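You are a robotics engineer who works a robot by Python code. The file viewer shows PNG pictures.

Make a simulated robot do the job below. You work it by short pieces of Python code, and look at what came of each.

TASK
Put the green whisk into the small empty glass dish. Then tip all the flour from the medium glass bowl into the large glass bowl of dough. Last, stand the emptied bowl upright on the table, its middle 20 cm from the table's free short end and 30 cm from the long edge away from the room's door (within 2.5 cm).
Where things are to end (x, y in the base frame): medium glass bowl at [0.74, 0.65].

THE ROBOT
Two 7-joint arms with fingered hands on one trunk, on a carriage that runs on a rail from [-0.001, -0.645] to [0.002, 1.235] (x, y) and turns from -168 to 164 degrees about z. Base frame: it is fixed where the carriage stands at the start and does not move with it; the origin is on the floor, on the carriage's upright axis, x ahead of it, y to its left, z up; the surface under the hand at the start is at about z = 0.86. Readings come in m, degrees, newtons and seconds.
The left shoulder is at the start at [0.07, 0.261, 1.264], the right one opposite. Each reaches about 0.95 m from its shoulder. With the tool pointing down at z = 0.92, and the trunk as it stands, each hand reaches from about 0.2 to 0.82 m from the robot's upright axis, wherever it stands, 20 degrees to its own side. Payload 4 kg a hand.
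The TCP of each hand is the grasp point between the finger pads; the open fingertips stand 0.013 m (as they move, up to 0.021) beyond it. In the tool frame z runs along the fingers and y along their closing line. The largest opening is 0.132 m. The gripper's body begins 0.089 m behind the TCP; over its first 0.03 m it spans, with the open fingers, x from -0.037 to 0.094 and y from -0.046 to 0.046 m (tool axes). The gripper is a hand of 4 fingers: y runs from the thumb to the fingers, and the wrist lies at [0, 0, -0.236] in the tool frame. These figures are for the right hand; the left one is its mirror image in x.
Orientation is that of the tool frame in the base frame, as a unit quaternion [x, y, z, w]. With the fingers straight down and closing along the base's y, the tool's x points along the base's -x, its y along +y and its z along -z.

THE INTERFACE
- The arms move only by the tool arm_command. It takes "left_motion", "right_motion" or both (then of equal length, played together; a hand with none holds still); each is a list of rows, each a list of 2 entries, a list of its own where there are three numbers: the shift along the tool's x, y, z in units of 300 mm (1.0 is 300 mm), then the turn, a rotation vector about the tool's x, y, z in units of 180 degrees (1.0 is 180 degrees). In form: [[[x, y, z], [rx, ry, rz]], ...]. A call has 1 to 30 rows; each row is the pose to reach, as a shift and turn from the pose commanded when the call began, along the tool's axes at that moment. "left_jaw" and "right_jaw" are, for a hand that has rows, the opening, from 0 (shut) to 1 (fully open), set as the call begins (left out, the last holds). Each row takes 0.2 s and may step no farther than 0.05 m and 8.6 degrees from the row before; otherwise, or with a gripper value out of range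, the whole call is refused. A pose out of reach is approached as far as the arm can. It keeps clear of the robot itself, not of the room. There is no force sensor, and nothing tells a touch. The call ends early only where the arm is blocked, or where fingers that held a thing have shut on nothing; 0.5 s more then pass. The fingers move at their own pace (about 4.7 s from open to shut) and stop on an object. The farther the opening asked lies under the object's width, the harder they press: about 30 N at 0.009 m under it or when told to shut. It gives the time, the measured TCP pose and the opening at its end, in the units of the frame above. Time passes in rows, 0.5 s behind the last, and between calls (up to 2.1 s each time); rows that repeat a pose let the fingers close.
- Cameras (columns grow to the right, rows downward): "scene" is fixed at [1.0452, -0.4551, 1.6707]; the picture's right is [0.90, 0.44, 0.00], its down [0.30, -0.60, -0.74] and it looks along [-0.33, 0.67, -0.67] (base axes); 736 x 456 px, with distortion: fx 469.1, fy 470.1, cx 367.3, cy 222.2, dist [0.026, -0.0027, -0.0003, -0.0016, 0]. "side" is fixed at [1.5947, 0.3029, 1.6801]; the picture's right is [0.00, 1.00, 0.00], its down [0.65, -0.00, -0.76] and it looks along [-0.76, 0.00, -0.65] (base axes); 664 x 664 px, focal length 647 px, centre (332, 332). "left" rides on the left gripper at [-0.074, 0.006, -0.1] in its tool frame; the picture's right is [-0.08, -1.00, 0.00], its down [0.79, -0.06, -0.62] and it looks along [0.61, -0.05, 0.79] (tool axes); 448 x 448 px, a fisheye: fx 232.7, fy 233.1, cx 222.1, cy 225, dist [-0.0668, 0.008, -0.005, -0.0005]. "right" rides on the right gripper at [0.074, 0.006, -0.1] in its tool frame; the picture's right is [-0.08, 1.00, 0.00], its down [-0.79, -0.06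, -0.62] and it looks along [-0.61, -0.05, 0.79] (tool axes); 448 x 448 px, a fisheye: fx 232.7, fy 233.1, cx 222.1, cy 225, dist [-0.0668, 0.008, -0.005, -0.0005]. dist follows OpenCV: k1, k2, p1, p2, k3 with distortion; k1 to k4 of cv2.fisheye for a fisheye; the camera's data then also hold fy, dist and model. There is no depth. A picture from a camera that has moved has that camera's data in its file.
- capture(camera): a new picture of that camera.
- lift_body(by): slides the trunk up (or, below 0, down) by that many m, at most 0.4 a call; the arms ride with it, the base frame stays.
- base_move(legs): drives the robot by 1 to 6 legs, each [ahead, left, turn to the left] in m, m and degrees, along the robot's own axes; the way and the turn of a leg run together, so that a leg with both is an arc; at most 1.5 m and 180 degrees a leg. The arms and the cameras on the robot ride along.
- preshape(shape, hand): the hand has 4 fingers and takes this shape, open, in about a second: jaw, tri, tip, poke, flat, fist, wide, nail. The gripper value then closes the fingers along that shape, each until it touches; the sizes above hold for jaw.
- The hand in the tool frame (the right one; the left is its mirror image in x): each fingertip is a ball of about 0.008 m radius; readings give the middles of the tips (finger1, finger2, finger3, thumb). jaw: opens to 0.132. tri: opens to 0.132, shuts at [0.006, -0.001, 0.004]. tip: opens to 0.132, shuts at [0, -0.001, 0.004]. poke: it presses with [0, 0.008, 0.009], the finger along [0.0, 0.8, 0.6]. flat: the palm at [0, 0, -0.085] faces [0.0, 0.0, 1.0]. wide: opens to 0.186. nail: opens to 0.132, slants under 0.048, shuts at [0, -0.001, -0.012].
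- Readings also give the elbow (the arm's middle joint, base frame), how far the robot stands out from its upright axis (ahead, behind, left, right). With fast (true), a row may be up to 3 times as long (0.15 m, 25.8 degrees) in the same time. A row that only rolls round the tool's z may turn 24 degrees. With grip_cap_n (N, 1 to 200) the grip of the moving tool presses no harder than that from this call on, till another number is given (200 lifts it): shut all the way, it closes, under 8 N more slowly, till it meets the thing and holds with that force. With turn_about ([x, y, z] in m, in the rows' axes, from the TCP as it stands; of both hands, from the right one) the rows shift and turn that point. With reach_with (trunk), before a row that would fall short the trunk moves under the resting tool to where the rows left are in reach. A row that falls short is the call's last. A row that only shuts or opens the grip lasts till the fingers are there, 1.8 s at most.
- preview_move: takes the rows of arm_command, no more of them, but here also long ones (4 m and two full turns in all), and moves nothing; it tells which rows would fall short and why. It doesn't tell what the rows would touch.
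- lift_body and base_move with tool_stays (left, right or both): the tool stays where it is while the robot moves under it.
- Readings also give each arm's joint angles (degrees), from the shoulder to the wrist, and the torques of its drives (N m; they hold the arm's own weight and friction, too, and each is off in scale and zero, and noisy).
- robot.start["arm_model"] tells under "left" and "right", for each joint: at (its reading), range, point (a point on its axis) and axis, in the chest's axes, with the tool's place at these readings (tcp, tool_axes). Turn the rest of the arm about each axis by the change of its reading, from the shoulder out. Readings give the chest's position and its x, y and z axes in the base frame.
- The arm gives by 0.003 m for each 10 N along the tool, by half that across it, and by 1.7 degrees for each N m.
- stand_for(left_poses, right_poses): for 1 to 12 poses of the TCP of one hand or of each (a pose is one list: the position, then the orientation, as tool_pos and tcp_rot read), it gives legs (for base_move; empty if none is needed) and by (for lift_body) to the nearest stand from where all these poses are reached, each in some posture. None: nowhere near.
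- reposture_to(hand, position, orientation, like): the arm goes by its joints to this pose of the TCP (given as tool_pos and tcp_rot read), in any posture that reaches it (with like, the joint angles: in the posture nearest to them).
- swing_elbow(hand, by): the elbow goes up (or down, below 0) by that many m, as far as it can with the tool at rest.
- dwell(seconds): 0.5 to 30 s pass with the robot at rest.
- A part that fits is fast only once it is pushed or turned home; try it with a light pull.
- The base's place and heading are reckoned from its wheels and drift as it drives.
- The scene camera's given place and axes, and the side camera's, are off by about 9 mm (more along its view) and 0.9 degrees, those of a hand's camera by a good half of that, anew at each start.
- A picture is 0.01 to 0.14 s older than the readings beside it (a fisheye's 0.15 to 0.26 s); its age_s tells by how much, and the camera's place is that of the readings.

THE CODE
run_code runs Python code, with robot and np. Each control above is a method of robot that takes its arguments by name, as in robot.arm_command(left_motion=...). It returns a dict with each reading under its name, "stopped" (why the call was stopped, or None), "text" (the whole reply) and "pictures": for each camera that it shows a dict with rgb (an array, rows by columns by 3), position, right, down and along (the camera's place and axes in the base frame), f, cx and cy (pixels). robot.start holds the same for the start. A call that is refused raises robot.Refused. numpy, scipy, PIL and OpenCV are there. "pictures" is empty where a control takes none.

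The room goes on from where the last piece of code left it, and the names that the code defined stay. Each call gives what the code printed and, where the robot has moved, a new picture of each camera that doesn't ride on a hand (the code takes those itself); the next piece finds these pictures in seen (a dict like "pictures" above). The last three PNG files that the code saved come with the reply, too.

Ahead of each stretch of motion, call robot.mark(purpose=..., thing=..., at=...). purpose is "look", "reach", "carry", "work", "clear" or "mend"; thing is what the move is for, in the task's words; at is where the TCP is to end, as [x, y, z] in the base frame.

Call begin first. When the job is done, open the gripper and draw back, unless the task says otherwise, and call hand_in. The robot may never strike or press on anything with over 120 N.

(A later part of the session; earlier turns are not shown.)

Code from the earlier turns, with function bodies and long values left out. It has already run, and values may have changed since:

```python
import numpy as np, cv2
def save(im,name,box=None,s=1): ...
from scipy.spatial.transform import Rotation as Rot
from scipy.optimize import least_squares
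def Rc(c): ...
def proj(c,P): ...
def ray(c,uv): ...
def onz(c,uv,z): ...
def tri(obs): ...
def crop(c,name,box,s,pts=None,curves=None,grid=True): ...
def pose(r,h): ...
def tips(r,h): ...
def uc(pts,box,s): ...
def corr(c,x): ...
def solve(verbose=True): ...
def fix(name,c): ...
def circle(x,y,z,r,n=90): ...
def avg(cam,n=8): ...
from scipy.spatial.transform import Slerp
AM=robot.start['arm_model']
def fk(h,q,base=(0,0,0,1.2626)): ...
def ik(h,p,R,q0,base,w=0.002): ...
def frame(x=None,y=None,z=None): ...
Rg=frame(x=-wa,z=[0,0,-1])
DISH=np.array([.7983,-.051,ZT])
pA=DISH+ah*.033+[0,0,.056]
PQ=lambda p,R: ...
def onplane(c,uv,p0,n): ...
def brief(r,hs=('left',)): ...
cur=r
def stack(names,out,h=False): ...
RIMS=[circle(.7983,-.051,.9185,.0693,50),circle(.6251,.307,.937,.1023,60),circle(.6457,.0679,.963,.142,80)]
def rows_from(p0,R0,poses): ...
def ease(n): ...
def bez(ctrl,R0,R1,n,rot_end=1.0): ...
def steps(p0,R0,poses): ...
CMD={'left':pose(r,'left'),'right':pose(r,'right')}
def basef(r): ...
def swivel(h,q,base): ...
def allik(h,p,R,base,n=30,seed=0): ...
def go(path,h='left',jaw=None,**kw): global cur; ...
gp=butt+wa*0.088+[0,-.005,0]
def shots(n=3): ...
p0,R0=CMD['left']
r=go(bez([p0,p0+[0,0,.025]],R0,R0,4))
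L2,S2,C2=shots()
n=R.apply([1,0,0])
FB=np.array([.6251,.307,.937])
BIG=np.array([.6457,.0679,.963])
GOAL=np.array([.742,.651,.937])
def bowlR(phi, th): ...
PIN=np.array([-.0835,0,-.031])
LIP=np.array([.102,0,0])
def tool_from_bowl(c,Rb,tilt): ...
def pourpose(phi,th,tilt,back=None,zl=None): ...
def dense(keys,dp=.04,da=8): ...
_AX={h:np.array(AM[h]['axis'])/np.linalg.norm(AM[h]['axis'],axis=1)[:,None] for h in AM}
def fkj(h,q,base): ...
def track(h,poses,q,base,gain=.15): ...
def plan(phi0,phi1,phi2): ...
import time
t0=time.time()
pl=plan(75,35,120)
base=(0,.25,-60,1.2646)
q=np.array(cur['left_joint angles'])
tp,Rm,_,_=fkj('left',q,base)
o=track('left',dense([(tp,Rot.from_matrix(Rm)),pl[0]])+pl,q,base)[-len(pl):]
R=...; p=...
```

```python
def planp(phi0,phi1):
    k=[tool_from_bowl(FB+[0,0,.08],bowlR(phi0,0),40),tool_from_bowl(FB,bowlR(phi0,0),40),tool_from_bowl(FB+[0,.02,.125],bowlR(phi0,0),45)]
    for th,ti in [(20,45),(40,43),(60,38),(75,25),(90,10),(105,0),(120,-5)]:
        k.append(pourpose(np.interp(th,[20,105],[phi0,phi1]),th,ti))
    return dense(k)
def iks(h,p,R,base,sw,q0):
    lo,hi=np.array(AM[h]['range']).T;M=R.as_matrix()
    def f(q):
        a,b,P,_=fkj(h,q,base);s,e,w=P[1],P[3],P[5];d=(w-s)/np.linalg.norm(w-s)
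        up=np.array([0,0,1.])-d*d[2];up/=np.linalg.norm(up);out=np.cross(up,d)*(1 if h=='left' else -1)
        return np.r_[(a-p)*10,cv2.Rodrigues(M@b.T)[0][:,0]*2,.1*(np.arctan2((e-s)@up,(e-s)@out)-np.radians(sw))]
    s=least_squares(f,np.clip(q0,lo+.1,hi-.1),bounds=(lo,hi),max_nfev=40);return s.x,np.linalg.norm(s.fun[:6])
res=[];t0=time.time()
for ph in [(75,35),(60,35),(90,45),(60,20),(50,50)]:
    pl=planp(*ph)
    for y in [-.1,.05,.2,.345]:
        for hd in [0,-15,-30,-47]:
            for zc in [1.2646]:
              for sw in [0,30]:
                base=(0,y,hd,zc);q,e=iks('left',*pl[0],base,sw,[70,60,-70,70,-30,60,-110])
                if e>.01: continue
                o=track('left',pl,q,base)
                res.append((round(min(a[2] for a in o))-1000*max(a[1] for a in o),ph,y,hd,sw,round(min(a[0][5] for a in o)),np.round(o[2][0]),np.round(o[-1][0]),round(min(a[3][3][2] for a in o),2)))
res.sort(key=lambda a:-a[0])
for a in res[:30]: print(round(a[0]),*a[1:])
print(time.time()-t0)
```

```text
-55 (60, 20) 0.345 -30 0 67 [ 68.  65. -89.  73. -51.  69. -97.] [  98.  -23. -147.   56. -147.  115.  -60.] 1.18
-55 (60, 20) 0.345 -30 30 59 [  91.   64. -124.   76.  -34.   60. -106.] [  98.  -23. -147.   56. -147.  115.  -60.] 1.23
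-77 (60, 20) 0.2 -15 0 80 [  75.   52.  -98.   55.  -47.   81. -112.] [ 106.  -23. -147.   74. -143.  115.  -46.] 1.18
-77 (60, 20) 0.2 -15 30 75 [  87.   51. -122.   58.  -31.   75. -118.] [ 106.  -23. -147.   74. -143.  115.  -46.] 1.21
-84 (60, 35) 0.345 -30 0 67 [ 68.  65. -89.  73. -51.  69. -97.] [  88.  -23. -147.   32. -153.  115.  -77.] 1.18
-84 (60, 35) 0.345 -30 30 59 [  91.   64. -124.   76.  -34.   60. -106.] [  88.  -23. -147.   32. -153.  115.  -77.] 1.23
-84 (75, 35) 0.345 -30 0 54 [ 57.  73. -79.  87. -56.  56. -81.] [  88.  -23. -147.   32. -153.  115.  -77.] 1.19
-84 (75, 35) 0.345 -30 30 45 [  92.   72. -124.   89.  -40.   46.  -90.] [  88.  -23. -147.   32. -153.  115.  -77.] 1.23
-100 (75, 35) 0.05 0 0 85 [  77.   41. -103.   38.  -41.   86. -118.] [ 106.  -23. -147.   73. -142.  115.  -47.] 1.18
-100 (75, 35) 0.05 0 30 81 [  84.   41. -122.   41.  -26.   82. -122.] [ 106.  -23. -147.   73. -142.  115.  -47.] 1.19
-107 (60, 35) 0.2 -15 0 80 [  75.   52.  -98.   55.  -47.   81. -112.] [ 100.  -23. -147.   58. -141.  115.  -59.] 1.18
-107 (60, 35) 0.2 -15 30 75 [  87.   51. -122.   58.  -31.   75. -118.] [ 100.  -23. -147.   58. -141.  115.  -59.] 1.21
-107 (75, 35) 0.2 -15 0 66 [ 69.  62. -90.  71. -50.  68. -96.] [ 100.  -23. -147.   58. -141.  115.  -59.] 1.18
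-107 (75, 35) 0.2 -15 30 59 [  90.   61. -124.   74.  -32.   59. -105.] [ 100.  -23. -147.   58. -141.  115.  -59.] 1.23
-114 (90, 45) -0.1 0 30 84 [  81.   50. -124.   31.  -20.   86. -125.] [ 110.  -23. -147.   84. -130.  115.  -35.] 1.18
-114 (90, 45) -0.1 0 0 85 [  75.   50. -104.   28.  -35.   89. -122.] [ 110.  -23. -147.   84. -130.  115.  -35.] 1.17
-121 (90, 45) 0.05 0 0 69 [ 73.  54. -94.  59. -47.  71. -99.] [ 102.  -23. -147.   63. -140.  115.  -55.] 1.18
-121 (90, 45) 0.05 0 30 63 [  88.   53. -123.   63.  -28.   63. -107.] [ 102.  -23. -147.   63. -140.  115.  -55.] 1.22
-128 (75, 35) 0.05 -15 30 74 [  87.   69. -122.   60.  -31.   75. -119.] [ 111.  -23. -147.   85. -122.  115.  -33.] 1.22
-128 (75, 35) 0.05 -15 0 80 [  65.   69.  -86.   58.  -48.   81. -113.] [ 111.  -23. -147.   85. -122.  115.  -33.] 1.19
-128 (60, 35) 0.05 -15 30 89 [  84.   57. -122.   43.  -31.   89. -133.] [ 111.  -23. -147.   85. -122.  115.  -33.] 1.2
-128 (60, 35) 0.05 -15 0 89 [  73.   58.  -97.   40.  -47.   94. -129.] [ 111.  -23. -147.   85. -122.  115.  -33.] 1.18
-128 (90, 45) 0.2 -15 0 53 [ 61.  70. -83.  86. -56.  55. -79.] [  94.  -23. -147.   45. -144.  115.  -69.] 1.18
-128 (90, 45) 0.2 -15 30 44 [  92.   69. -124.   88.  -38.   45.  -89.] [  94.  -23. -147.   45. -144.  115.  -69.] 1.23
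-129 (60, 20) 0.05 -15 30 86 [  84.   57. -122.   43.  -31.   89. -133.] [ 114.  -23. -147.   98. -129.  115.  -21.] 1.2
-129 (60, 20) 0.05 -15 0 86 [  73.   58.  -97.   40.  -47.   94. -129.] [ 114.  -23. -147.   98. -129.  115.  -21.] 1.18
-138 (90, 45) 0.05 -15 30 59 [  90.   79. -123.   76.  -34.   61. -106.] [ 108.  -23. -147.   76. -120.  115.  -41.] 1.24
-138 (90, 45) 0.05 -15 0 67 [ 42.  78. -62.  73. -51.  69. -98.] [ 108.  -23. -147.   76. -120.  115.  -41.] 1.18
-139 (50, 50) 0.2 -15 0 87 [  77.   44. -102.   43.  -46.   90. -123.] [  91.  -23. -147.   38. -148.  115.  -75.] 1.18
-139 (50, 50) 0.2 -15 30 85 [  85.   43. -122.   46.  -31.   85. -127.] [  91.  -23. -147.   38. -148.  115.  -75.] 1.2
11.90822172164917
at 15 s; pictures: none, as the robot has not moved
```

```python
def planp(phi0,phi1,t0=20,t1=105):
    k=[tool_from_bowl(FB+[0,0,.08],bowlR(phi0,0),40),tool_from_bowl(FB,bowlR(phi0,0),40),tool_from_bowl(FB+[0,.02,.125],bowlR(phi0,0),45)]
    for th,ti in [(20,45),(40,43),(60,38),(75,25),(90,10),(105,0),(120,-5)]:
        k.append(pourpose(np.interp(th,[t0,t1],[phi0,phi1]),th,ti))
    return dense(k)
res=[];t0=time.time()
for ph in [(75,0,0,90),(60,0,0,90),(60,-15,0,100),(45,0,20,90),(45,-20,20,100),(60,10,0,80)]:
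    pl=planp(*ph)
    for y in [.05,.2,.345]:
        for hd in [-15,-30,-47,-60]:
            for zc in [1.2646,1.36]:
              for sw in [15]:
                base=(0,y,hd,zc);q,e=iks('left',*pl[0],base,sw,[70,60,-70,70,-30,60,-110])
                if e>.01: continue
                o=track('left',pl,q,base)
                rt,_,RP,_=fkj('right',cur['right_joint angles'],base)
                dr=min(np.linalg.norm(a[3][5]-x) for a in o for x in (rt,RP[5],(rt+RP[5])/2))
                res.append((round(min(a[2] for a in o))-1000*max(a[1] for a in o),ph,y,hd,zc,round(min(a[0][5] for a in o)),np.round(o[2][0]),np.round(o[-1][0]),round(min(a[3][3][2] for a in o),2),round(dr,2)))
res.sort(key=lambda a:-a[0])
for a in res[:30]: print(round(a[0]),*a[1:])
print(time.time()-t0)
```

```text
-45 (75, 0, 0, 90) 0.345 -30 1.2646 46 [  86.   73. -116.   89.  -43.   48.  -88.] [ 106.  -22. -147.   78. -150.  115.  -43.] 1.23 0.02
-49 (75, 0, 0, 90) 0.2 -15 1.2646 61 [  83.   62. -112.   73.  -39.   63. -101.] [ 111.  -23. -147.   92. -153.  115.  -33.] 1.21 0.03
-59 (75, 0, 0, 90) 0.345 -30 1.36 42 [  66.   68. -105.   81.  -40.   43.  -98.] [  90.  -21. -147.   67. -161.  115.  -45.] 1.27 0.09
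-78 (60, 10, 0, 80) 0.345 -30 1.36 58 [  68.   59. -106.   66.  -38.   59. -111.] [  86.  -23. -147.   55. -158.  115.  -52.] 1.26 0.09
-81 (75, 0, 0, 90) 0.2 -15 1.36 58 [  69.   56. -107.   64.  -37.   59. -110.] [  94.  -23. -147.   82. -164.  115.  -36.] 1.25 0.05
-100 (60, 10, 0, 80) 0.345 -30 1.2646 62 [  83.   65. -112.   75.  -40.   63. -102.] [ 103.  -23. -147.   68. -147.  115.  -51.] 1.22 0.02
-106 (60, 0, 0, 90) 0.345 -30 1.36 58 [  68.   59. -106.   66.  -38.   59. -111.] [  90.  -21. -147.   67. -161.  115.  -45.] 1.26 0.09
-124 (60, 0, 0, 90) 0.345 -30 1.2646 62 [  83.   65. -112.   75.  -40.   63. -102.] [ 106.  -22. -147.   78. -150.  115.  -43.] 1.22 0.02
-138 (45, 0, 20, 90) 0.345 -30 1.36 70 [  70.   49. -108.   49.  -38.   74. -124.] [  90.  -21. -147.   67. -161.  115.  -45.] 1.24 0.09
-139 (60, 10, 0, 80) 0.2 -30 1.2646 70 [  84.   77. -116.   72.  -39.   72. -116.] [ 113.  -22. -147.   96. -129.  115.  -24.] 1.23 0.13
-142 (60, 0, 0, 90) 0.345 -47 1.2646 57 [  49.   93.  -83.   87.  -38.   59. -107.] [ 111.  -10. -147.   95. -137.  115.  -29.] 1.23 0.18
-142 (75, 0, 0, 90) 0.345 -47 1.2646 41 [  70.  101. -106.   99.  -40.   45.  -95.] [ 111.  -10. -147.   95. -137.  115.  -29.] 1.25 0.18
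-142 (45, 0, 20, 90) 0.345 -47 1.2646 69 [  92.   83. -125.   75.  -38.   72. -118.] [ 111.  -10. -147.   95. -137.  115.  -29.] 1.24 0.18
-143 (60, 10, 0, 80) 0.345 -47 1.2646 57 [  49.   93.  -83.   87.  -38.   59. -107.] [ 109.  -12. -147.   86. -131.  115.  -36.] 1.23 0.16
-144 (60, 10, 0, 80) 0.05 -15 1.2646 72 [  80.   58. -112.   42.  -37.   91. -131.] [ 115.  -23. -147.  106. -137.  115.  -15.] 1.2 0.15
-145 (45, 0, 20, 90) 0.2 -30 1.2646 81 [  82.   67. -112.   58.  -41.   85. -127.] [ 114.  -20. -147.  104. -137.  115.  -18.] 1.21 0.15
-145 (60, 0, 0, 90) 0.2 -30 1.2646 70 [  84.   77. -116.   72.  -39.   72. -116.] [ 114.  -20. -147.  104. -137.  115.  -18.] 1.23 0.15
-145 (75, 0, 0, 90) 0.2 -30 1.2646 56 [  95.   86. -127.   85.  -39.   59. -104.] [ 114.  -20. -147.  104. -137.  115.  -18.] 1.24 0.15
-148 (60, -15, 0, 100) 0.345 -47 1.2646 57 [  49.   93.  -83.   87.  -38.   59. -107.] [ 111.   -4. -147.  108. -155.  115.  -26.] 1.23 0.2
-150 (45, -20, 20, 100) 0.345 -47 1.2646 69 [  92.   83. -125.   75.  -38.   72. -118.] [ 111.    0. -147.  112. -164.  115.  -28.] 1.24 0.21
-157 (45, 0, 20, 90) 0.345 -47 1.36 68 [  47.   76.  -85.   65.  -40.   69. -124.] [  95.  -10. -147.   84. -144.  115.  -29.] 1.27 0.22
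-157 (75, 0, 0, 90) 0.345 -47 1.36 32 [  89.   93. -140.   93.  -25.   35. -113.] [  95.  -10. -147.   84. -144.  115.  -29.] 1.32 0.21
-159 (75, 0, 0, 90) 0.05 -15 1.2646 75 [  81.   69. -112.   60.  -36.   76. -117.] [ 113.  -15. -147.  115. -154.  115.  -18.] 1.21 0.16
-159 (60, 0, 0, 90) 0.05 -15 1.2646 70 [  80.   58. -112.   42.  -37.   91. -131.] [ 113.  -15. -147.  115. -154.  115.  -18.] 1.2 0.16
-162 (45, 0, 20, 90) 0.345 -30 1.2646 74 [  82.   55. -111.   60.  -39.   77. -116.] [ 106.  -22. -147.   78. -150.  115.  -43.] 1.2 0.02
-162 (60, -15, 0, 100) 0.2 -30 1.2646 70 [  84.   77. -116.   72.  -39.   72. -116.] [ 112.   -9. -147.  117. -163.  115.  -22.] 1.23 0.17
-168 (60, -15, 0, 100) 0.345 -30 1.36 58 [  68.   59. -106.   66.  -38.   59. -111.] [  94.  -19. -147.   80. -164.  115.  -34.] 1.26 0.09
-170 (60, 10, 0, 80) 0.2 -30 1.36 67 [  60.   71. -100.   62.  -37.   68. -124.] [  97.  -20. -147.   86. -136.  115.  -25.] 1.27 0.16
-171 (45, -20, 20, 100) 0.2 -30 1.2646 76 [  82.   67. -112.   58.  -41.   85. -127.] [ 113.  -10. -147.  120. -164.  115.  -18.] 1.21 0.18
-171 (45, -20, 20, 100) 0.345 -47 1.36 68 [  47.   76.  -85.   65.  -40.   69. -124.] [  97.   -3. -147.  101. -164.  115.  -25.] 1.27 0.23
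12.813600301742554
at 15 s; pictures: none, as the robot has not moved
```

```python
def swP(h,P):
    s,e,w=P[1],P[3],P[5];d=(w-s)/np.linalg.norm(w-s)
    up=np.array([0,0,1.])-d*d[2];up/=np.linalg.norm(up);out=np.cross(up,d)*(1 if h=='left' else -1)
    return np.degrees(np.arctan2((e-s)@up,(e-s)@out))
def ikn(h,p,R,base,sw,q):
    M=R.as_matrix();q=np.array(q,float)
    for it in range(25):
        tp,Rm,P,J=fkj(h,q,base);e=np.r_[p-tp,cv2.Rodrigues(M@Rm.T)[0][:,0]*.25]
        s0=swP(h,P);es=(sw-s0+180)%360-180
        if np.linalg.norm(e)<5e-4 and abs(es)<1: break
        U,sv,Vt=np.linalg.svd(J);nv=Vt[-1]
        ds=(swP(h,fkj(h,q+nv*.1,base)[2])-s0)/.1
        dq=np.degrees(J.T@np.linalg.solve(J@J.T+1e-5*np.eye(6),e))+nv*es*ds/(ds*ds+1e-3)
        q=q+dq*min(1,15/abs(dq).max())
    return q,np.linalg.norm(e),P
def table(h,pl,base,sws=range(-90,61,15),show=True,q0=[70,60,-70,70,-30,60,-110]):
    lo,hi=np.array(AM[h]['range']).T;sws=list(sws);q00,_=iks(h,*pl[0],base,0,q0);T=np.zeros((len(sws),len(pl)));Jn=T.copy();Q={}
    for i,sw in enumerate(sws):
        q=q00
        for j,(p,R) in enumerate(pl):
            q1,e,P=ikn(h,p,R,base,sw,q);m=np.minimum(q1-lo,hi-q1);Q[i,j]=(q1,P)
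            if e<.003: q=q1;T[i,j]=m.min();Jn[i,j]=m.argmin()+1
            else: T[i,j]=-99
        if show: print('%4d'%sw,' '.join('%3d/%d'%(max(-99,a),b) for a,b in zip(T[i],Jn[i])))
    return T,Q
def keysp(phi0,phi1,t0=20,t1=105):
    k=[tool_from_bowl(FB,bowlR(phi0,0),40),tool_from_bowl(FB+[0,.02,.125],bowlR(phi0,0),45)]
    for th,ti in [(20,45),(40,43),(60,38),(75,25),(90,10),(105,0),(115,-5)]:
        k.append(pourpose(np.interp(th,[t0,t1],[phi0,phi1]),th,ti))
    return k
for ph,base in [((75,30),(0,.2,-20,1.2646)),((75,10),(0,.345,-35,1.2646)),((90,45),(0,.0,-10,1.2646)),((60,15),(0,.2,-45,1.2646))]:
    print(ph,base);table('left',keysp(*ph),base)
```

```text
(75, 30) (0, 0.2, -20, 1.2646)
 -90 -12/6 -22/6 -22/6 -29/5 -57/5 -80/5 -98/5 -99/5 -99/5
 -75  -4/6 -12/6 -14/6 -20/6 -40/5 -68/5 -89/5 -99/5 -99/5
 -60   5/6  -1/6  -5/6 -15/6 -21/5 -53/5 -78/5 -96/5 -99/5
 -45  15/6   9/6   4/6  -8/6 -15/6 -35/5 -66/5 -87/5 -99/5
 -30  26/6  20/6  14/6   0/6  -9/6 -16/5 -52/5 -77/5 -92/5
 -15  36/6  30/6  24/6   9/6  -1/6 -12/6 -34/5 -64/5 -81/5
   0  46/6  39/6  35/6  18/6   6/6  -5/6 -15/6 -48/5 -68/5
  15  36/3  12/3  21/3  27/6  15/6   2/6 -11/6 -29/5 -52/5
  30   2/3 -17/3  -1/3  10/3  23/3  11/6  -4/6 -17/6 -31/5
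  45 -19/3 -35/3 -19/3  -7/3   5/3  18/3   3/6 -12/6 -22/6
  60 -34/3 -46/3 -33/3 -23/3 -11/3   2/3  10/3  -4/6 -17/6
(75, 10) (0, 0.345, -35, 1.2646)
 -90 -10/6 -19/6 -22/6 -29/5 -57/5 -77/5 -93/5 -99/5 -99/5
 -75   0/6  -7/6 -14/6 -20/6 -40/5 -65/5 -83/5 -98/5 -99/5
 -60  10/6   4/6  -4/6 -14/6 -23/5 -50/5 -73/5 -90/5 -99/5
 -45  22/6  16/6   6/6  -7/6 -11/6 -34/5 -61/5 -81/5 -97/5
 -30  34/6  29/6  18/6   0/6  -6/6 -17/5 -48/5 -71/5 -88/5
 -15  46/6  40/6  29/6   9/6   0/6  -6/6 -32/5 -59/5 -77/5
   0  55/4  50/4  40/6  19/6   7/6   0/6 -15/5 -45/5 -65/5
  15  43/3 -34/3  15/3  28/6  15/6   6/6  -4/6 -29/5 -50/5
  30 -11/3 -47/3  -9/3   7/3  21/3  14/6   1/6 -12/5 -32/5
  45 -33/3 -55/3 -27/3 -10/3   2/3  16/3   9/6  -5/6 -16/6
  60 -44/3 -60/3 -40/3 -27/3 -15/3   0/3   8/3   1/6 -11/6
(90, 45) (0, 0.0, -10, 1.2646)
 -90 -10/6 -20/6 -26/6 -29/5 -60/5 -81/5 -97/5 -99/5 -99/5
 -75  -3/6 -12/6 -18/6 -25/6 -41/5 -70/5 -89/5 -99/5 -99/5
 -60   4/6  -3/6  -8/6 -19/6 -24/6 -54/5 -80/5 -97/5 -99/5
 -45  13/6   6/6   2/6 -11/6 -19/6 -35/5 -68/5 -89/5 -99/5
 -30  22/6  15/6  13/6  -1/6 -12/6 -21/6 -53/5 -79/5 -95/5
 -15  31/6  23/6  23/6   8/6  -4/6 -16/6 -35/5 -67/5 -86/5
   0  40/6  31/6  34/6  19/6   5/6  -9/6 -21/6 -51/5 -73/5
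  15  40/3  14/3  11/3  24/3  16/6   0/6 -16/6 -30/5 -56/5
  30   5/3 -15/3 -13/3   2/3  18/3  10/6  -8/6 -23/6 -32/6
  45 -18/3 -35/3 -30/3 -15/3   0/3  13/3   1/6 -17/6 -29/6
  60 -34/3 -47/3 -43/3 -31/3 -16/3  -1/3   7/3  -8/6 -22/6
(60, 15) (0, 0.2, -45, 1.2646)
 -90 -27/6 -38/6 -55/1 -66/1 -66/1 -74/5 -84/5 -97/5 -99/5
 -75 -19/6 -27/6 -50/1 -63/1 -65/1 -63/5 -79/5 -94/5 -99/5
 -60  -9/6 -16/6 -45/1 -63/1 -66/1 -59/1 -71/5 -89/5 -99/5
 -45   1/6  -5/6 -42/1 -66/1 -71/1 -65/1 -62/5 -84/5 -99/5
 -30   3/3   4/6 -43/1 -75/1 -80/1 -74/1 -72/3 -82/3 -96/5
 -15   0/3  14/6  16/6   7/6  -1/6 -14/6 -30/5 -68/5 -90/5
   0  -2/3  23/6  19/3  18/6   9/6  -5/6 -20/6 -53/5 -80/5
  15   6/3  31/6 -25/3   0/3  19/3   4/6 -15/6 -33/5 -65/5
  30  44/3  37/6  34/2  25/2  18/2  12/2  -7/6 -27/6 -41/5
  45  33/7  34/2  25/2  16/2   8/2   3/2  -2/2 -21/6 -36/6
  60  22/7  24/7  16/2   6/2  -1/2  -7/2 -12/2 -17/2 -28/6
at 15 s; pictures: none, as the robot has not moved
```

```python
for ph,base in [((75,30),(0,.2,-20,1.2646)),((75,10),(0,.345,-35,1.2646)),((90,45),(0,.0,-10,1.2646)),((60,15),(0,.2,-45,1.2646)),((90,30),(0,.2,-20,1.40))]:
    print(ph,base);T,Q=table('left',keysp(*ph),base,q0=[70,60,-70,70,130,-60,70]);print(np.round(Q[4,0][0]),np.round(Q[4,8][0]))
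```

```text
(75, 30) (0, 0.2, -20, 1.2646)
 -90 -13/6 -22/6 -22/6 -23/6 -15/6   0/6   0/2   2/2   3/2
 -75  -4/6 -12/6 -14/6 -20/6 -18/6  -8/6   8/2  10/2  10/2
 -60   5/6  -1/6  -5/6 -15/6 -18/6 -13/6   0/6  15/6  16/2
 -45  15/6   9/6   4/6  -8/6 -14/6 -16/6  -7/6   5/6   9/6
 -30  26/6  20/6  14/6   0/6  -9/6 -15/6 -13/6  -4/6   0/6
 -15  36/6  30/6  24/6   9/6  -1/6 -12/6 -16/6 -11/6  -9/6
   0  46/6  37/5  34/6  18/6   6/6  -5/6 -15/6 -17/6 -17/6
  15  39/5  25/5  36/3  27/6  15/6   2/6 -11/6 -19/6 -22/6
  30  22/3   3/3  17/3  24/3  24/6  11/6  -5/6 -17/6 -24/6
  45   2/3 -12/3   1/3  10/3  15/3  16/3   3/6 -12/6 -22/6
  60 -11/3 -24/3 -10/3  -1/3   4/3   6/3   4/3  -4/6 -17/6
[ 23.  54. -15.  96.  95. -88. 113.] [  57.    2.  -82.   68.  -64. -115.   82.]
(75, 10) (0, 0.345, -35, 1.2646)
 -90 -10/6 -20/6 -22/6 -22/6 -11/6   3/6   4/2   6/2   7/2
 -75   0/6  -7/6 -14/6 -20/6 -13/6  -3/6  12/2  15/2  15/2
 -60  10/6   4/6  -4/6 -14/6 -13/6  -8/6   7/6  22/2  22/2
 -45  22/6  16/6   6/6  -7/6 -11/6 -10/6   0/6  14/6  18/6
 -30  33/4  28/6  18/6   0/6  -6/6  -9/6  -5/6   5/6   8/6
 -15  33/4  29/4  24/7  10/6   0/6  -6/6  -8/6  -2/6  -1/6
   0  33/4  30/4  27/7  19/6   7/6   0/6  -7/6  -7/6  -8/6
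  15  34/4  31/4   4/1  -2/1  -6/2 -16/2 -21/2 -24/1 -30/1
  30   4/3 -30/3   6/3  21/3  23/6  14/6   1/6  -9/6 -17/6
  45 -13/3 -34/3  -7/3   7/3  14/3  14/3   9/6  -5/6 -16/6
  60 -23/3 -39/3 -18/3  -4/3   2/3   3/3   0/3  -5/3 -11/6
[  2.  55.   2. 110.  89. -80. 128.] [  56.    9.  -78.   72.  -64. -107.   87.]
(90, 45) (0, 0.0, -10, 1.2646)
 -90 -10/6 -20/6 -26/6 -28/6 -20/6  -3/6   6/2   8/2   9/2
 -75  -3/6 -12/6 -18/6 -25/6 -24/6 -12/6   8/6  17/2  18/2
 -60   4/6  -3/6  -8/6 -19/6 -24/6 -19/6  -2/6  14/6  19/6
 -45  13/6   6/6   2/6 -10/6 -20/6 -22/6 -11/6   3/6   8/6
 -30  22/6  15/6  13/6  -1/6 -13/6 -21/6 -18/6  -7/6  -2/6
 -15  31/6  23/6  23/6   8/6  -4/6 -16/6 -22/6 -16/6 -13/6
   0  40/6  31/6  34/6  19/6   5/6  -9/6 -21/6 -23/6 -22/6
  15  36/5  24/5  25/3  28/6  15/6   0/6 -16/6 -25/6 -29/6
  30  22/5   8/3   3/3  14/3  21/3  10/6  -8/6 -23/6 -32/6
  45   6/3  -9/3 -10/3   0/3   8/3  12/3   0/6 -17/6 -29/6
  60  -9/3 -22/3 -21/3 -11/3  -3/3   1/3   1/3  -8/6 -22/6
[ 24.  56. -11.  82.  96. -92. 104.] [  53.   12.  -78.   80.  -68. -118.   77.]
(60, 15) (0, 0.2, -45, 1.2646)
 -90 -27/6 -38/6 -53/1 -65/1 -67/1 -59/1 -42/1 -43/3 -40/3
 -75 -18/6 -27/6 -47/1 -62/1 -65/1 -59/1 -52/3 -53/3 -52/3
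 -60  -9/6 -16/6 -42/1 -61/1 -66/1 -61/1 -63/3 -65/3 -64/3
 -45   1/6  -5/6 -37/1 -63/1 -70/1 -72/3 -77/3 -79/3 -78/3
 -30   8/3   4/6 -36/1 -71/1 -80/3 -87/3 -94/3 -95/3 -95/3
 -15   7/3  14/6 -49/3 -98/3 -99/3 -99/3 -99/3 -99/3 -99/3
   0  10/3  23/6  26/6  18/6   9/6  -5/6 -20/6 -23/6 -22/6
  15  21/3  24/5  34/6  26/1  17/1   4/6 -15/6 -27/6 -32/6
  30  26/5  14/5  27/5  26/2  19/2  13/2  -7/6 -27/6 -38/6
  45  13/5   2/5  15/5  17/2   9/2   4/2  -2/2 -21/6 -36/6
  60  -2/5 -10/5   0/5   8/2   0/2  -6/2 -12/2 -18/2 -28/6
[ 157.  127. -139.   96.   99. -103.   97.] [ 218.  143. -243.  105.  -74. -113.   75.]
(90, 30) (0, 0.2, -20, 1.4)
 -90   6/6  -7/6 -12/6 -17/6  -9/6   3/6   3/2   5/2   4/2
 -75  14/6   2/6  -5/6 -14/6 -13/6  -3/6  11/2  11/2  10/2
 -60  23/6  13/6   4/6  -9/6 -12/6  -8/6   2/6  14/6  13/6
 -45  33/6  24/6  15/6  -1/6  -9/6 -11/6  -4/6   5/6   5/6
 -30  43/6  36/6  22/7   8/6  -3/6 -10/6  -9/6  -2/6  -2/6
 -15  49/4  39/4  20/7  18/6   3/6  -7/6 -11/6  -9/6  -9/6
   0  49/4  39/4  20/7  26/7  12/6  -1/6 -11/6 -13/6 -15/6
  15  50/4  40/5  21/7  27/7  22/6   5/6  -8/6 -15/6 -18/6
  30  36/5  15/3   8/3  19/3  24/3  14/6  -2/6 -14/6 -20/6
  45  14/5  -5/3  -5/3   5/3  11/3  12/3   5/6  -9/6 -18/6
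  60 -14/5 -21/5 -15/3  -6/3   0/3   1/3  -2/3 -10/3 -17/3
[  6.  47. -12.  94.  82. -71. 115.] [  50.   -3.  -90.   49.  -57. -118.  103.]
at 15 s; pictures: none, as the robot has not moved
```

```python
TT=[(15,45),(40,43),(60,38),(75,25),(90,10),(105,0),(115,-5)]
def pourk(phi0,phi1,t0=20,t1=105): return [pourpose(np.interp(th,[t0,t1],[phi0,phi1]),th,ti) for th,ti in TT]
res=[];t0=time.time()
for ph in [(100,40),(80,40),(100,20),(70,20)]:
    pl=dense(pourk(*ph),da=10)
    for y in [-.4,-.25,-.1]:
        for hd in [15,-5,-25,-45]:
            for zc in [1.2646,1.42]:
              for br,q0 in enumerate([[70,60,-70,70,-30,60,-110],[70,60,-70,70,130,-60,70]]):
                base=(0,y,hd,zc);q,e=iks('left',*pl[0],base,10,q0)
                if e>.01: continue
                o=track('left',pl,q,base)
                rt,_,RP,_=fkj('right',cur['right_joint angles'],base)
                dr=min(np.linalg.norm(a[3][5]-x) for a in o for x in (rt,RP[5],(rt+RP[5])/2))
                res.append((round(min(a[2] for a in o))-1000*max(a[1] for a in o),ph,y,hd,zc,br,np.round(o[0][0]),np.round(o[-1][0]),round(min(a[3][3][2] for a in o),2),round(dr,2)))
res.sort(key=lambda a:-a[0])
for a in res[:30]: print(round(a[0]),*a[1:])
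print(time.time()-t0)
```

```text
14 (100, 20) -0.1 15 1.42 1 [ 81.  37. -93.  68. 115. -68. 108.] [  61.    4. -118.   67.  -49. -101.  126.] 1.23 0.11
13 (100, 20) -0.25 -5 1.2646 1 [ 107.   74. -106.   67.  124.  -88.   98.] [  72.   58. -110.  112.  -53. -102.  116.] 1.18 0.29
11 (100, 20) -0.25 -5 1.42 1 [ 67.  70. -76.  62. 117. -79.  90.] [  52.   49. -105.   91.  -61. -104.  129.] 1.25 0.33
6 (100, 20) -0.25 -25 1.2646 1 [ 71. 107. -72.  75. 126. -89.  94.] [  37.   86.  -85.  124.  -57. -109.  120.] 1.22 0.48
6 (100, 20) -0.1 15 1.2646 1 [ 97.  40. -96.  73. 122. -77. 115.] [  85.    6. -126.   91.  -30. -109.  121.] 1.22 0.05
-1 (100, 20) -0.1 15 1.2646 0 [  97.   38. -112.   53.  -44.   78.  -89.] [ 112.  -21. -143.   93. -164.  115.  -36.] 1.29 0.05
-1 (100, 20) -0.1 -5 1.42 1 [ 72.  73. -85.  91. 112. -63. 114.] [  59.   28. -115.   86.  -51. -115.  121.] 1.23 0.2
-2 (100, 40) -0.1 15 1.42 1 [ 81.  37. -93.  68. 115. -68. 108.] [  63.   -9. -126.   54.  -26. -115.  124.] 1.24 0.11
-9 (100, 20) -0.25 15 1.2646 1 [  90.   29.  -75.   27.  107. -100.   87.] [  78.   29. -114.   95.  -47.  -93.  121.] 1.18 0.09
-18 (100, 40) -0.25 -5 1.42 1 [ 67.  70. -76.  62. 117. -79.  90.] [  51.   39. -101.   84.  -51. -115.  117.] 1.22 0.31
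-19 (70, 20) -0.1 -25 1.42 1 [ 64.  70. -70.  49. 115. -90.  71.] [  33.   52.  -86.   99.  -66. -115.  113.] 1.21 0.38
-19 (100, 20) -0.25 -45 1.2646 1 [ 81. 131. -85.  67. 126. -95.  83.] [  66.  115. -131.  129.  -58. -115.  137.] 1.3 0.65
-22 (100, 20) -0.25 -25 1.42 1 [ 113.  105. -123.   70.  119.  -79.   86.] [  36.   71.  -99.  102.  -57. -115.  135.] 1.3 0.51
-31 (100, 20) -0.1 -5 1.2646 1 [ 114.   75. -113.   95.  122.  -73.  120.] [  78.   33. -118.  107.  -43. -115.  109.] 1.19 0.14
-32 (100, 40) -0.1 15 1.2646 0 [  97.   38. -112.   53.  -44.   78.  -89.] [ 107.  -23. -141.   77. -152.  115.  -49.] 1.29 0.07
-36 (100, 20) -0.1 -25 1.42 1 [ 103.  107. -117.  102.  112.  -63.  111.] [  34.   52.  -87.   99.  -66. -115.  113.] 1.21 0.37
-37 (70, 20) -0.1 -25 1.2646 1 [ 105.   75. -104.   56.  123.  -99.   79.] [  54.   61.  -95.  121.  -59. -115.   98.] 1.14 0.34
-38 (100, 40) -0.25 -25 1.2646 1 [ 71. 107. -72.  75. 126. -89.  94.] [  29.   73.  -66.  119.  -55. -115.  100.] 1.15 0.44
-40 (100, 40) -0.25 -5 1.2646 1 [ 107.   74. -106.   67.  124.  -88.   98.] [  70.   47. -106.  105.  -45. -115.  104.] 1.16 0.25
-55 (100, 20) -0.1 -25 1.2646 1 [ 69. 111. -70. 105. 124. -74. 116.] [  55.   61.  -96.  121.  -58. -115.   99.] 1.15 0.33
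-57 (100, 20) -0.1 15 1.42 0 [  82.   35. -110.   46.  -45.   69.  -98.] [  88.  -23. -147.   75. -164.  115.  -33.] 1.36 0.11
-57 (100, 40) -0.1 15 1.42 0 [  82.   35. -110.   46.  -45.   69.  -98.] [  81.  -23. -147.   57. -164.  115.  -48.] 1.34 0.11
-65 (100, 40) -0.1 15 1.2646 1 [ 97.  40. -96.  73. 122. -77. 115.] [  91.   -9. -136.   83.    1. -115.  127.] 1.25 0.07
-72 (100, 40) -0.25 -25 1.42 1 [ 113.  105. -123.   70.  119.  -79.   86.] [  22.   61.  -74.   98.  -57. -115.  117.] 1.23 0.49
-101 (80, 40) -0.1 -5 1.2646 0 [  97.   49. -119.   33.  -40.   94. -115.] [ 114.  -15. -147.   95. -131.  115.  -30.] 1.28 0.12
-101 (100, 40) -0.1 -5 1.2646 0 [ 113.   73. -124.   75.  -50.   74.  -83.] [ 114.  -15. -147.   95. -131.  115.  -30.] 1.3 0.11
-104 (100, 20) -0.1 -5 1.2646 0 [ 113.   73. -124.   75.  -50.   74.  -83.] [ 115.   -8. -147.  111. -152.  115.  -24.] 1.3 0.14
-110 (100, 20) -0.1 -45 1.2646 1 [ 80. 139. -83. 103. 126. -79. 106.] [ -20.   83.  -34.  132.  -62. -115.  106.] 1.2 0.51
-118 (70, 20) -0.1 -45 1.2646 1 [  72.  107.  -74.   62.  124. -100.   74.] [   3.   85.  -60.  133.  -60. -115.  109.] 1.21 0.52
-120 (100, 20) -0.1 -45 1.42 1 [  95.  136. -108.  100.  114.  -68.  100.] [  -0.   68.  -64.  109.  -63. -115.  121.] 1.25 0.54
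9.812512636184692
at 15 s; pictures: none, as the robot has not moved
```

```python
def planR(phi0,phia,phi1,phi2=190):
    k=[tool_from_bowl(FB+[0,0,.08],bowlR(phi0,0),40),tool_from_bowl(FB,bowlR(phi0,0),40),tool_from_bowl(FB+[0,.02,.125],bowlR(phi0,0),45)]
    pk=[pourpose(np.interp(th,[15,100],[phia,phi1]),th,ti) for th,ti in TT+[(125,-7)]]
    k+=pk+pk[-2::-1]+[tool_from_bowl(GOAL+[0,0,.1],bowlR(phi2,0),42),tool_from_bowl(GOAL,bowlR(phi2,0),42)]
    return dense(k,da=10,dp=.05)
res=[];t0=time.time()
for ph in [(120,110,40),(140,120,45),(110,90,30)]:
    pl=planR(*ph);im=int(np.argmax([R.apply([0,0,1])[2] for p,R in pl]))
    for y in [.2,.345,.5,.6]:
        for hd in [-10,10,30]:
            for zc in [1.2646]:
                base=(0,y,hd,zc);q=np.array(cur['right_joint angles']);tp,Rm,_,_=fkj('right',q,base)
                o=track('right',dense([(tp,Rot.from_matrix(Rm)),pl[0]])+pl,q,base)[-len(pl):]
                res.append((round(min(a[2] for a in o))-1000*max(a[1] for a in o),int(np.argmin([a[2] for a in o])),im,len(o),ph,y,hd,np.round(o[2][0]),np.round(o[im][0]),round(min(a[3][3][2] for a in o),2),round(min(a[0][5] for a in o))))
res.sort(key=lambda a:-a[0])
for a in res[:30]: print(round(a[0]),*a[1:])
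print(time.time()-t0)
```

```text
19 65 31 66 (140, 120, 45) 0.6 -10 [  95.   15. -120.   98. -126.   81.  124.] [ 44.  44. -48.  51.  22.  77.  55.] 1.07 55
18 5 30 65 (120, 110, 40) 0.6 -10 [  93.    5. -119.   79. -114.   87.  130.] [ 37.  43. -37.  58.  17.  69.  53.] 1.05 48
17 5 31 66 (140, 120, 45) 0.5 10 [  97.   23. -124.  107. -121.   88.  142.] [  64.   85. -107.   96.   66.   87.   15.] 1.23 38
15 8 31 66 (140, 120, 45) 0.6 10 [  97.   41. -124.  116. -130.   88.  135.] [  61.   84. -108.   77.   67.   97.   30.] 1.22 55
13 5 30 65 (120, 110, 40) 0.5 10 [  96.   16. -124.   90. -107.   91.  147.] [  66.   87. -109.  100.   70.   85.    9.] 1.23 30
12 5 30 65 (120, 110, 40) 0.6 10 [  96.   31. -124.  100. -116.   91.  144.] [  64.   86. -110.   82.   70.   94.   24.] 1.23 47
11 5 29 65 (110, 90, 30) 0.6 10 [  96.   28. -124.   91. -109.   91.  147.] [  71.   89. -116.   93.   76.   89.   11.] 1.24 31
11 5 29 65 (110, 90, 30) 0.5 10 [  95.   13. -124.   80. -102.   92.  148.] [  73.   89. -117.  108.   77.   83.   -5.] 1.24 12
7 15 29 65 (110, 90, 30) 0.6 -10 [  92.    1. -119.   68. -109.   89.  132.] [ 27.  34. -13.  67.  -1.  57.  54.] 1.0 35
3 65 31 66 (140, 120, 45) 0.5 -10 [  94.    1. -118.   89. -121.   84.  127.] [ 31.  38. -31.  71.  10.  61.  53.] 1.02 40
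3 64 30 65 (120, 110, 40) 0.5 -10 [  91.   -8. -118.   68. -110.   89.  131.] [ 26.  33. -21.  75.   1.  55.  54.] 0.99 33
3 65 31 66 (140, 120, 45) 0.345 10 [  94.    1. -120.   86. -111.   90.  140.] [ -6.  41.  -2. 106.  15.  42.  35.] 0.98 10
3 64 30 65 (120, 110, 40) 0.345 10 [  91.   -6. -120.   64. -101.   94.  142.] [ -3.  26.   7. 105.  -9.  39.  50.] 0.93 5
3 64 29 65 (110, 90, 30) 0.5 -10 [  89.  -13. -118.   55. -106.   92.  131.] [ 21.  21.  -5.  80. -18.  48.  58.] 0.95 22
-10 23 29 65 (110, 90, 30) 0.345 10 [  89.   -9. -120.   52.  -97.   97.  141.] [  32.   77.  -65.  101. -104.  -71.  172.] 1.17 -71
-31 8 31 66 (140, 120, 45) 0.6 30 [  93.   74. -122.  132. -139.   96.  136.] [ 145.  137. -130.   67.   10.   80.   67.] 1.04 63
-33 5 30 65 (120, 110, 40) 0.6 30 [  94.   63. -122.  117. -123.   98.  150.] [ 149.  142. -125.   71.    2.   75.   69.] 1.02 56
-43 51 31 66 (140, 120, 45) 0.5 30 [  95.   51. -125.  124. -127.   97.  150.] [ 147.  146. -132.   88.    4.   66.   63.] 1.0 45
-48 5 29 65 (110, 90, 30) 0.6 30 [  95.   60. -122.  109. -116.   98.  154.] [ 152.  147. -121.   80.   -3.   63.   66.] 0.99 41
-132 25 29 65 (110, 90, 30) 0.345 30 [  95.   18. -127.   78.  -92.   94.  159.] [ 150.  147. -147.  122.    4.   34.   32.] 0.98 -107
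-152 28 30 65 (120, 110, 40) 0.5 30 [  96.   44. -125.  108. -112.   96.  158.] [ 146.  147. -131.   93.    5.   61.   59.] 1.0 38
-152 25 29 65 (110, 90, 30) 0.5 30 [  97.   42. -126.  100. -105.   95.  161.] [ 143.  147. -132.  103.   11.   50.   46.] 1.0 22
-171 25 31 66 (140, 120, 45) 0.2 30 [  94.    5. -122.   78. -103.   92.  146.] [ 162.  147. -147.  124.  -14.   32.   45.] 0.96 -95
-239 15 29 65 (110, 90, 30) 0.2 30 [  87.   -3. -121.   44.  -92.  100.  146.] [ 149.  143. -147.  121. -134.  -37.  172.] 0.96 -37
-295 0 29 65 (110, 90, 30) 0.345 -10 [  77.  -23. -101.   22. -125.   99.  120.] [ 17.  -5.   5.  88. -51.  47.  68.] 0.92 10
-296 0 30 65 (120, 110, 40) 0.345 -10 [  80.  -23. -106.   38. -121.   97.  121.] [ 19.  10. -10.  85. -29.  46.  62.] 0.93 18
-296 57 31 66 (140, 120, 45) 0.345 -10 [  90.  -21. -116.   65. -114.   86.  123.] [ 22.  17. -17.  83. -19.  48.  60.] 0.94 23
-325 27 30 65 (120, 110, 40) 0.345 30 [  97.   19. -127.   87.  -97.   92.  158.] [ 144.  147. -147.  117.   16.   43.   33.] 0.99 7
-325 28 31 66 (140, 120, 45) 0.345 30 [  98.   23. -126.  104. -110.   92.  155.] [ 145.  147. -147.  113.   12.   48.   41.] 0.99 16
-351 58 31 66 (140, 120, 45) 0.2 10 [  89.  -20. -118.   54. -108.   91.  128.] [  5.   4.   6. 103. -43.  42.  67.] 0.9 -1
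3.5834434032440186
at 15 s; pictures: none, as the robot has not moved
```

```python
ah=np.array([np.cos(np.radians(-60)),np.sin(np.radians(-60)),0])
RA=frame(x=-ah,z=[0,0,-1])*Rot.from_rotvec([0,np.radians(-15),0])
pA=DISH+ah*.041+[0,0,.058]
robot.mark(purpose='carry',thing='green whisk',at=list(map(float,pA)))
p0,R0=CMD['left'];e=pA+[0,.2,.11]
path=bez([p0,p0+[0,-.03,.15],e+[0,.2,.04],e],R0,RA,19)
pv=robot.preview_move(left_motion=rows_from(p0,R0,path))['text'];print(pv,steps(p0,R0,path))
if 'short' not in pv:
    r=go(path,jaw=0,grip_cap_n=6)
    L2,S2,C2=shots()
    crop(L2,'a.png',(0,0,448,448),2)
    u,v=proj(C2,e)[0].astype(int);crop(C2,'b.png',(u-70,v-70,u+70,v+70),6,pts=proj(C2,tips(cur,'left')))
    u,v=proj(S2,e)[0].astype(int);crop(S2,'c.png',(u-90,v-70,u+90,v+70),6,pts=proj(S2,tips(cur,'left')))
```

```text
every row is in reach
left fingertips at the last pose, as now bent (base frame): [[0.913, 0.145, 1.038], [0.83, 0.119, 1.02], [0.891, 0.184, 1.026], [0.806, 0.106, 1.021]] (np.float64(0.0566), np.float64(1.22))
Traceback (most recent call last):
  File "code28", line 10, in <module>
    r=go(path,jaw=0,grip_cap_n=6)
  File "code13", line 7, in go
    r=robot.arm_command(**a,**kw);cur=r
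Refused: row 9 steps farther than a row can; nothing moved
at 15 s; pictures: scene, side
```

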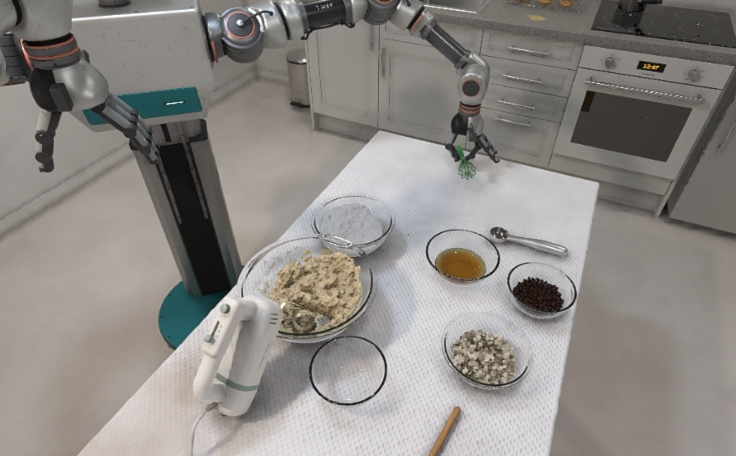

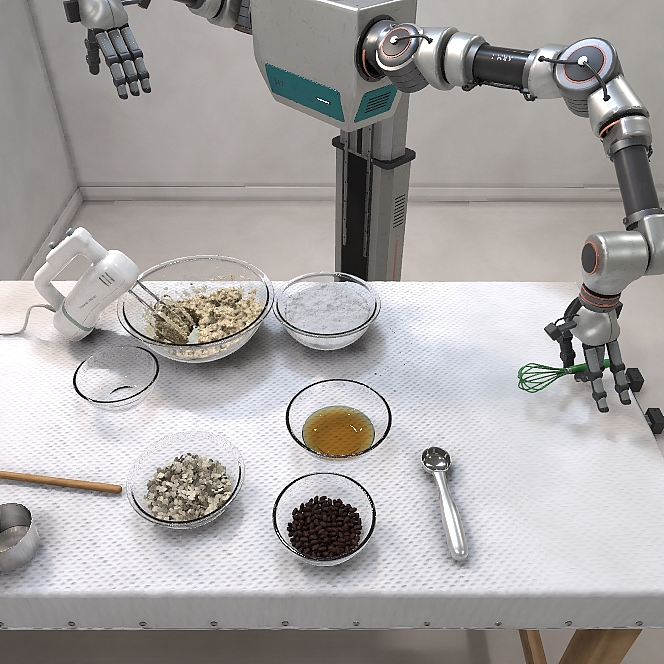

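```python
path=bez([p0,p0+[0,-.03,.15],e+[0,.2,.04],e],R0,RA,24)
r=go(path,jaw=0,grip_cap_n=6)
L2,S2,C2=shots()
crop(L2,'a.png',(0,0,448,448),2)
u,v=proj(C2,e)[0].astype(int);crop(C2,'b.png',(u-70,v-70,u+70,v+70),6,pts=proj(C2,tips(cur,'left')))
u,v=proj(S2,e)[0].astype(int);crop(S2,'c.png',(u-90,v-70,u+90,v+70),6,pts=proj(S2,tips(cur,'left')))
```

```text
steps (np.float64(0.0448), np.float64(0.96)) err mm [-1.5 -0.2 -1.1] deg [-0.   0.1 -0.2]
t 20.2 stopped None base [0.003, 0.342, -47.1] chest [-0.0001, 0.3448, 1.265]
left [0.8173, 0.1133, 1.0239] [0.497, 0.858, -0.066, 0.112] w 0.0096 
 q [69.8, 44.8, -48.0, 55.5, -115.0, 88.6, -100.3] 
 tq [23.78, 5.27, 7.75, 4.27, 0.94, -0.42, 0.03] 
 tips [[-0.0226, 0.077, 0.0034], [-0.0005, 0.0115, 0.0044], [0.0225, 0.0771, 0.0043], [0.0001, -0.0136, 0.0023]] elbow [0.6042, 0.4344, 1.1862]
["left joints allow a turn about the tool's z of: [70.0, -280.0]"]
at 20 s; pictures: scene, side, a.png, b.png, c.png
```

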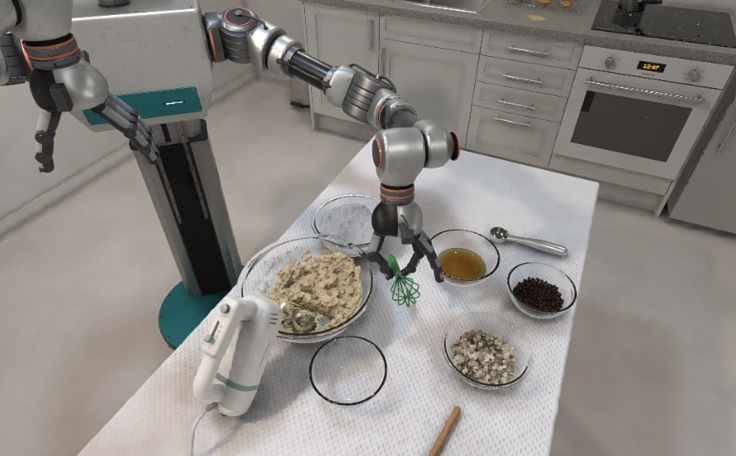

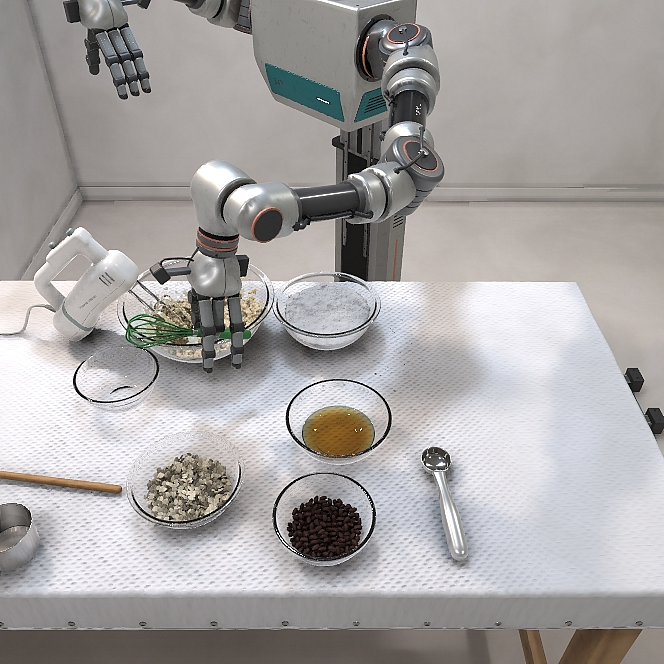

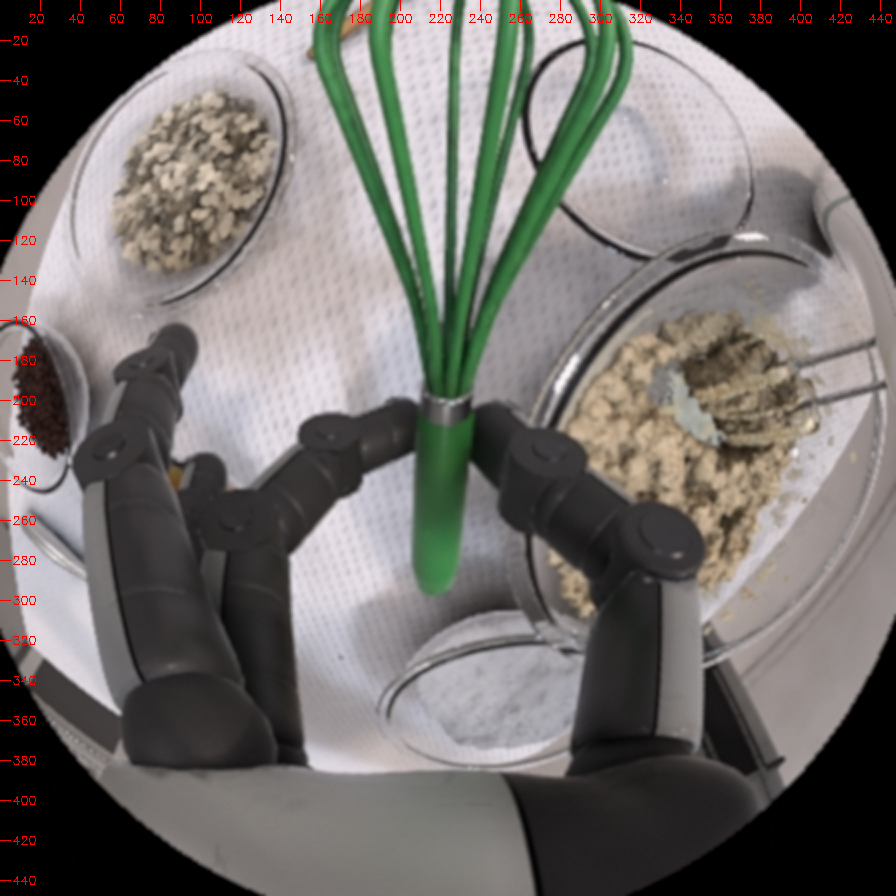

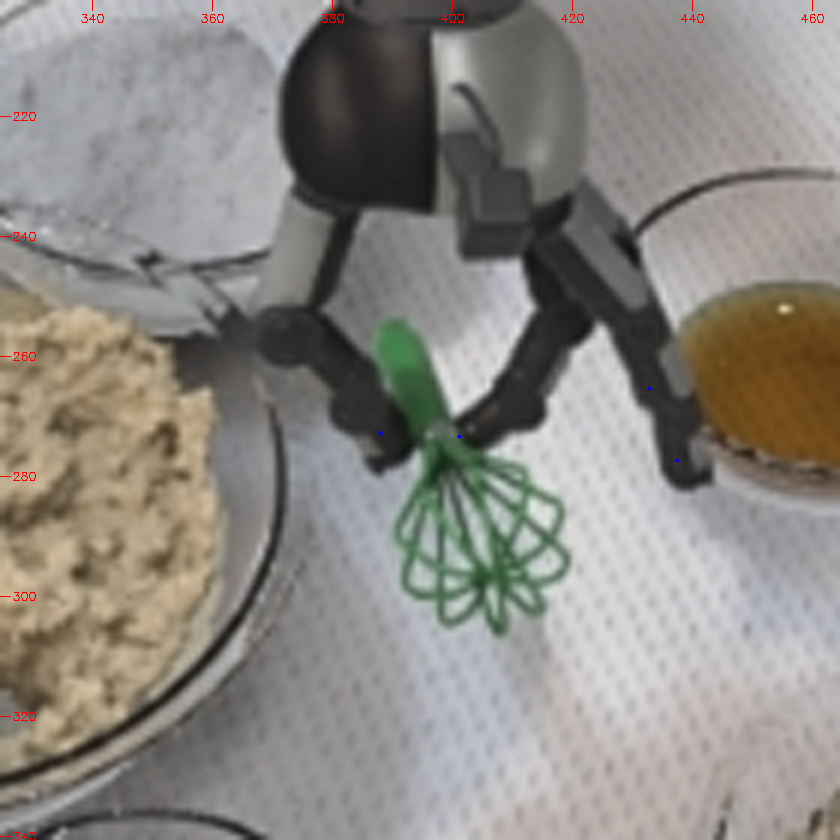

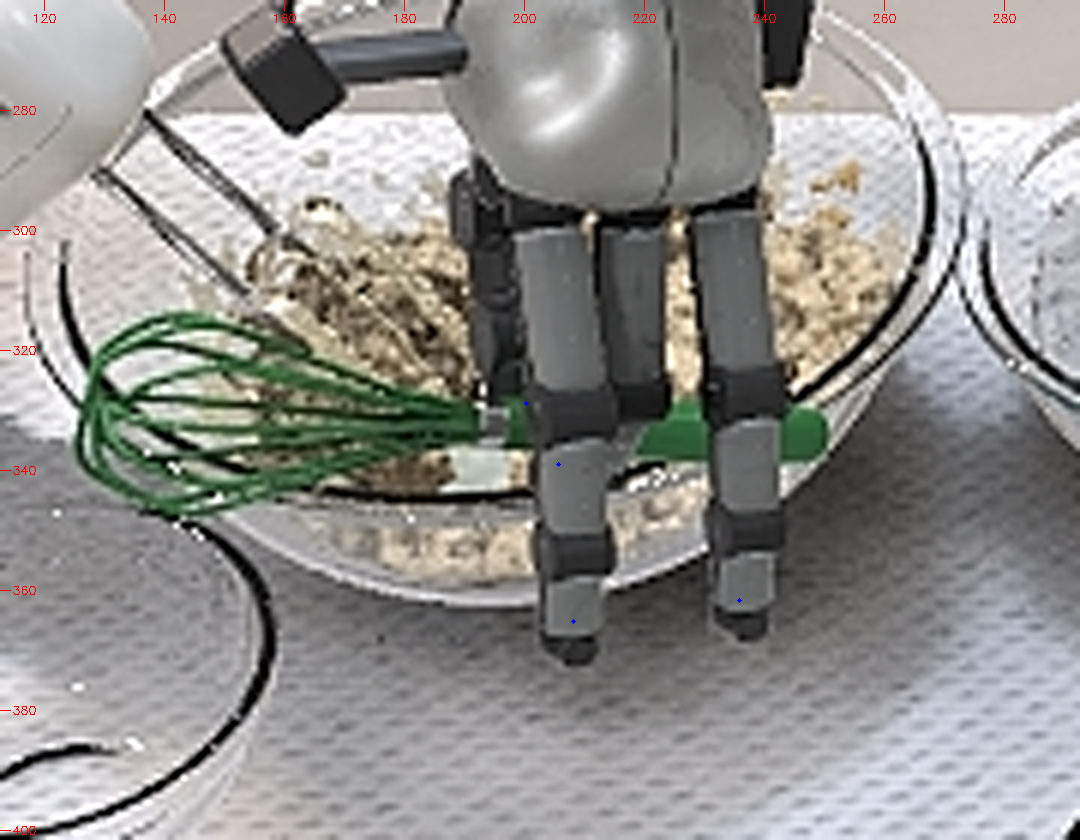

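```python
def rail(dy):
    h=np.radians(cur['robot x, y, heading'][2]);return [float(dy*np.sin(h)),float(dy*np.cos(h)),0]
cur=r=robot.base_move(legs=[rail(-.2)]);brief(r)
CMD={'left':pose(r,'left'),'right':pose(r,'right')}
L2,S2,C2=shots();e=CMD['left'][0]
crop(L2,'a.png',(0,0,448,448),2,curves=RIMS)
u,v=proj(C2,e)[0].astype(int);crop(C2,'b.png',(u-70,v-50,u+70,v+70),8,pts=proj(C2,tips(cur,'left')))
u,v=proj(S2,e)[0].astype(int);crop(S2,'c.png',(0,v-50,u+100,v+80),7,pts=proj(S2,tips(cur,'left')))
```

```text
t 22.4 stopped None base [-0.0006, 0.1452, -47.1] chest [0.0009, 0.1468, 1.2644]
left [0.8174, -0.0807, 1.0237] [0.495, 0.859, -0.067, 0.113] w 0.0096 
 q [69.8, 44.8, -48.0, 55.6, -115.0, 88.6, -100.3] 
 tq [24.44, 4.88, 7.65, 3.68, 0.9, -0.3, -0.06] 
 tips [[-0.0226, 0.077, 0.0034], [-0.0005, 0.0115, 0.0044], [0.0225, 0.0771, 0.0043], [0.0001, -0.0136, 0.0023]] elbow [0.6028, 0.2421, 1.1872]
at 22 s; pictures: scene, side, a.png, b.png, c.png
```

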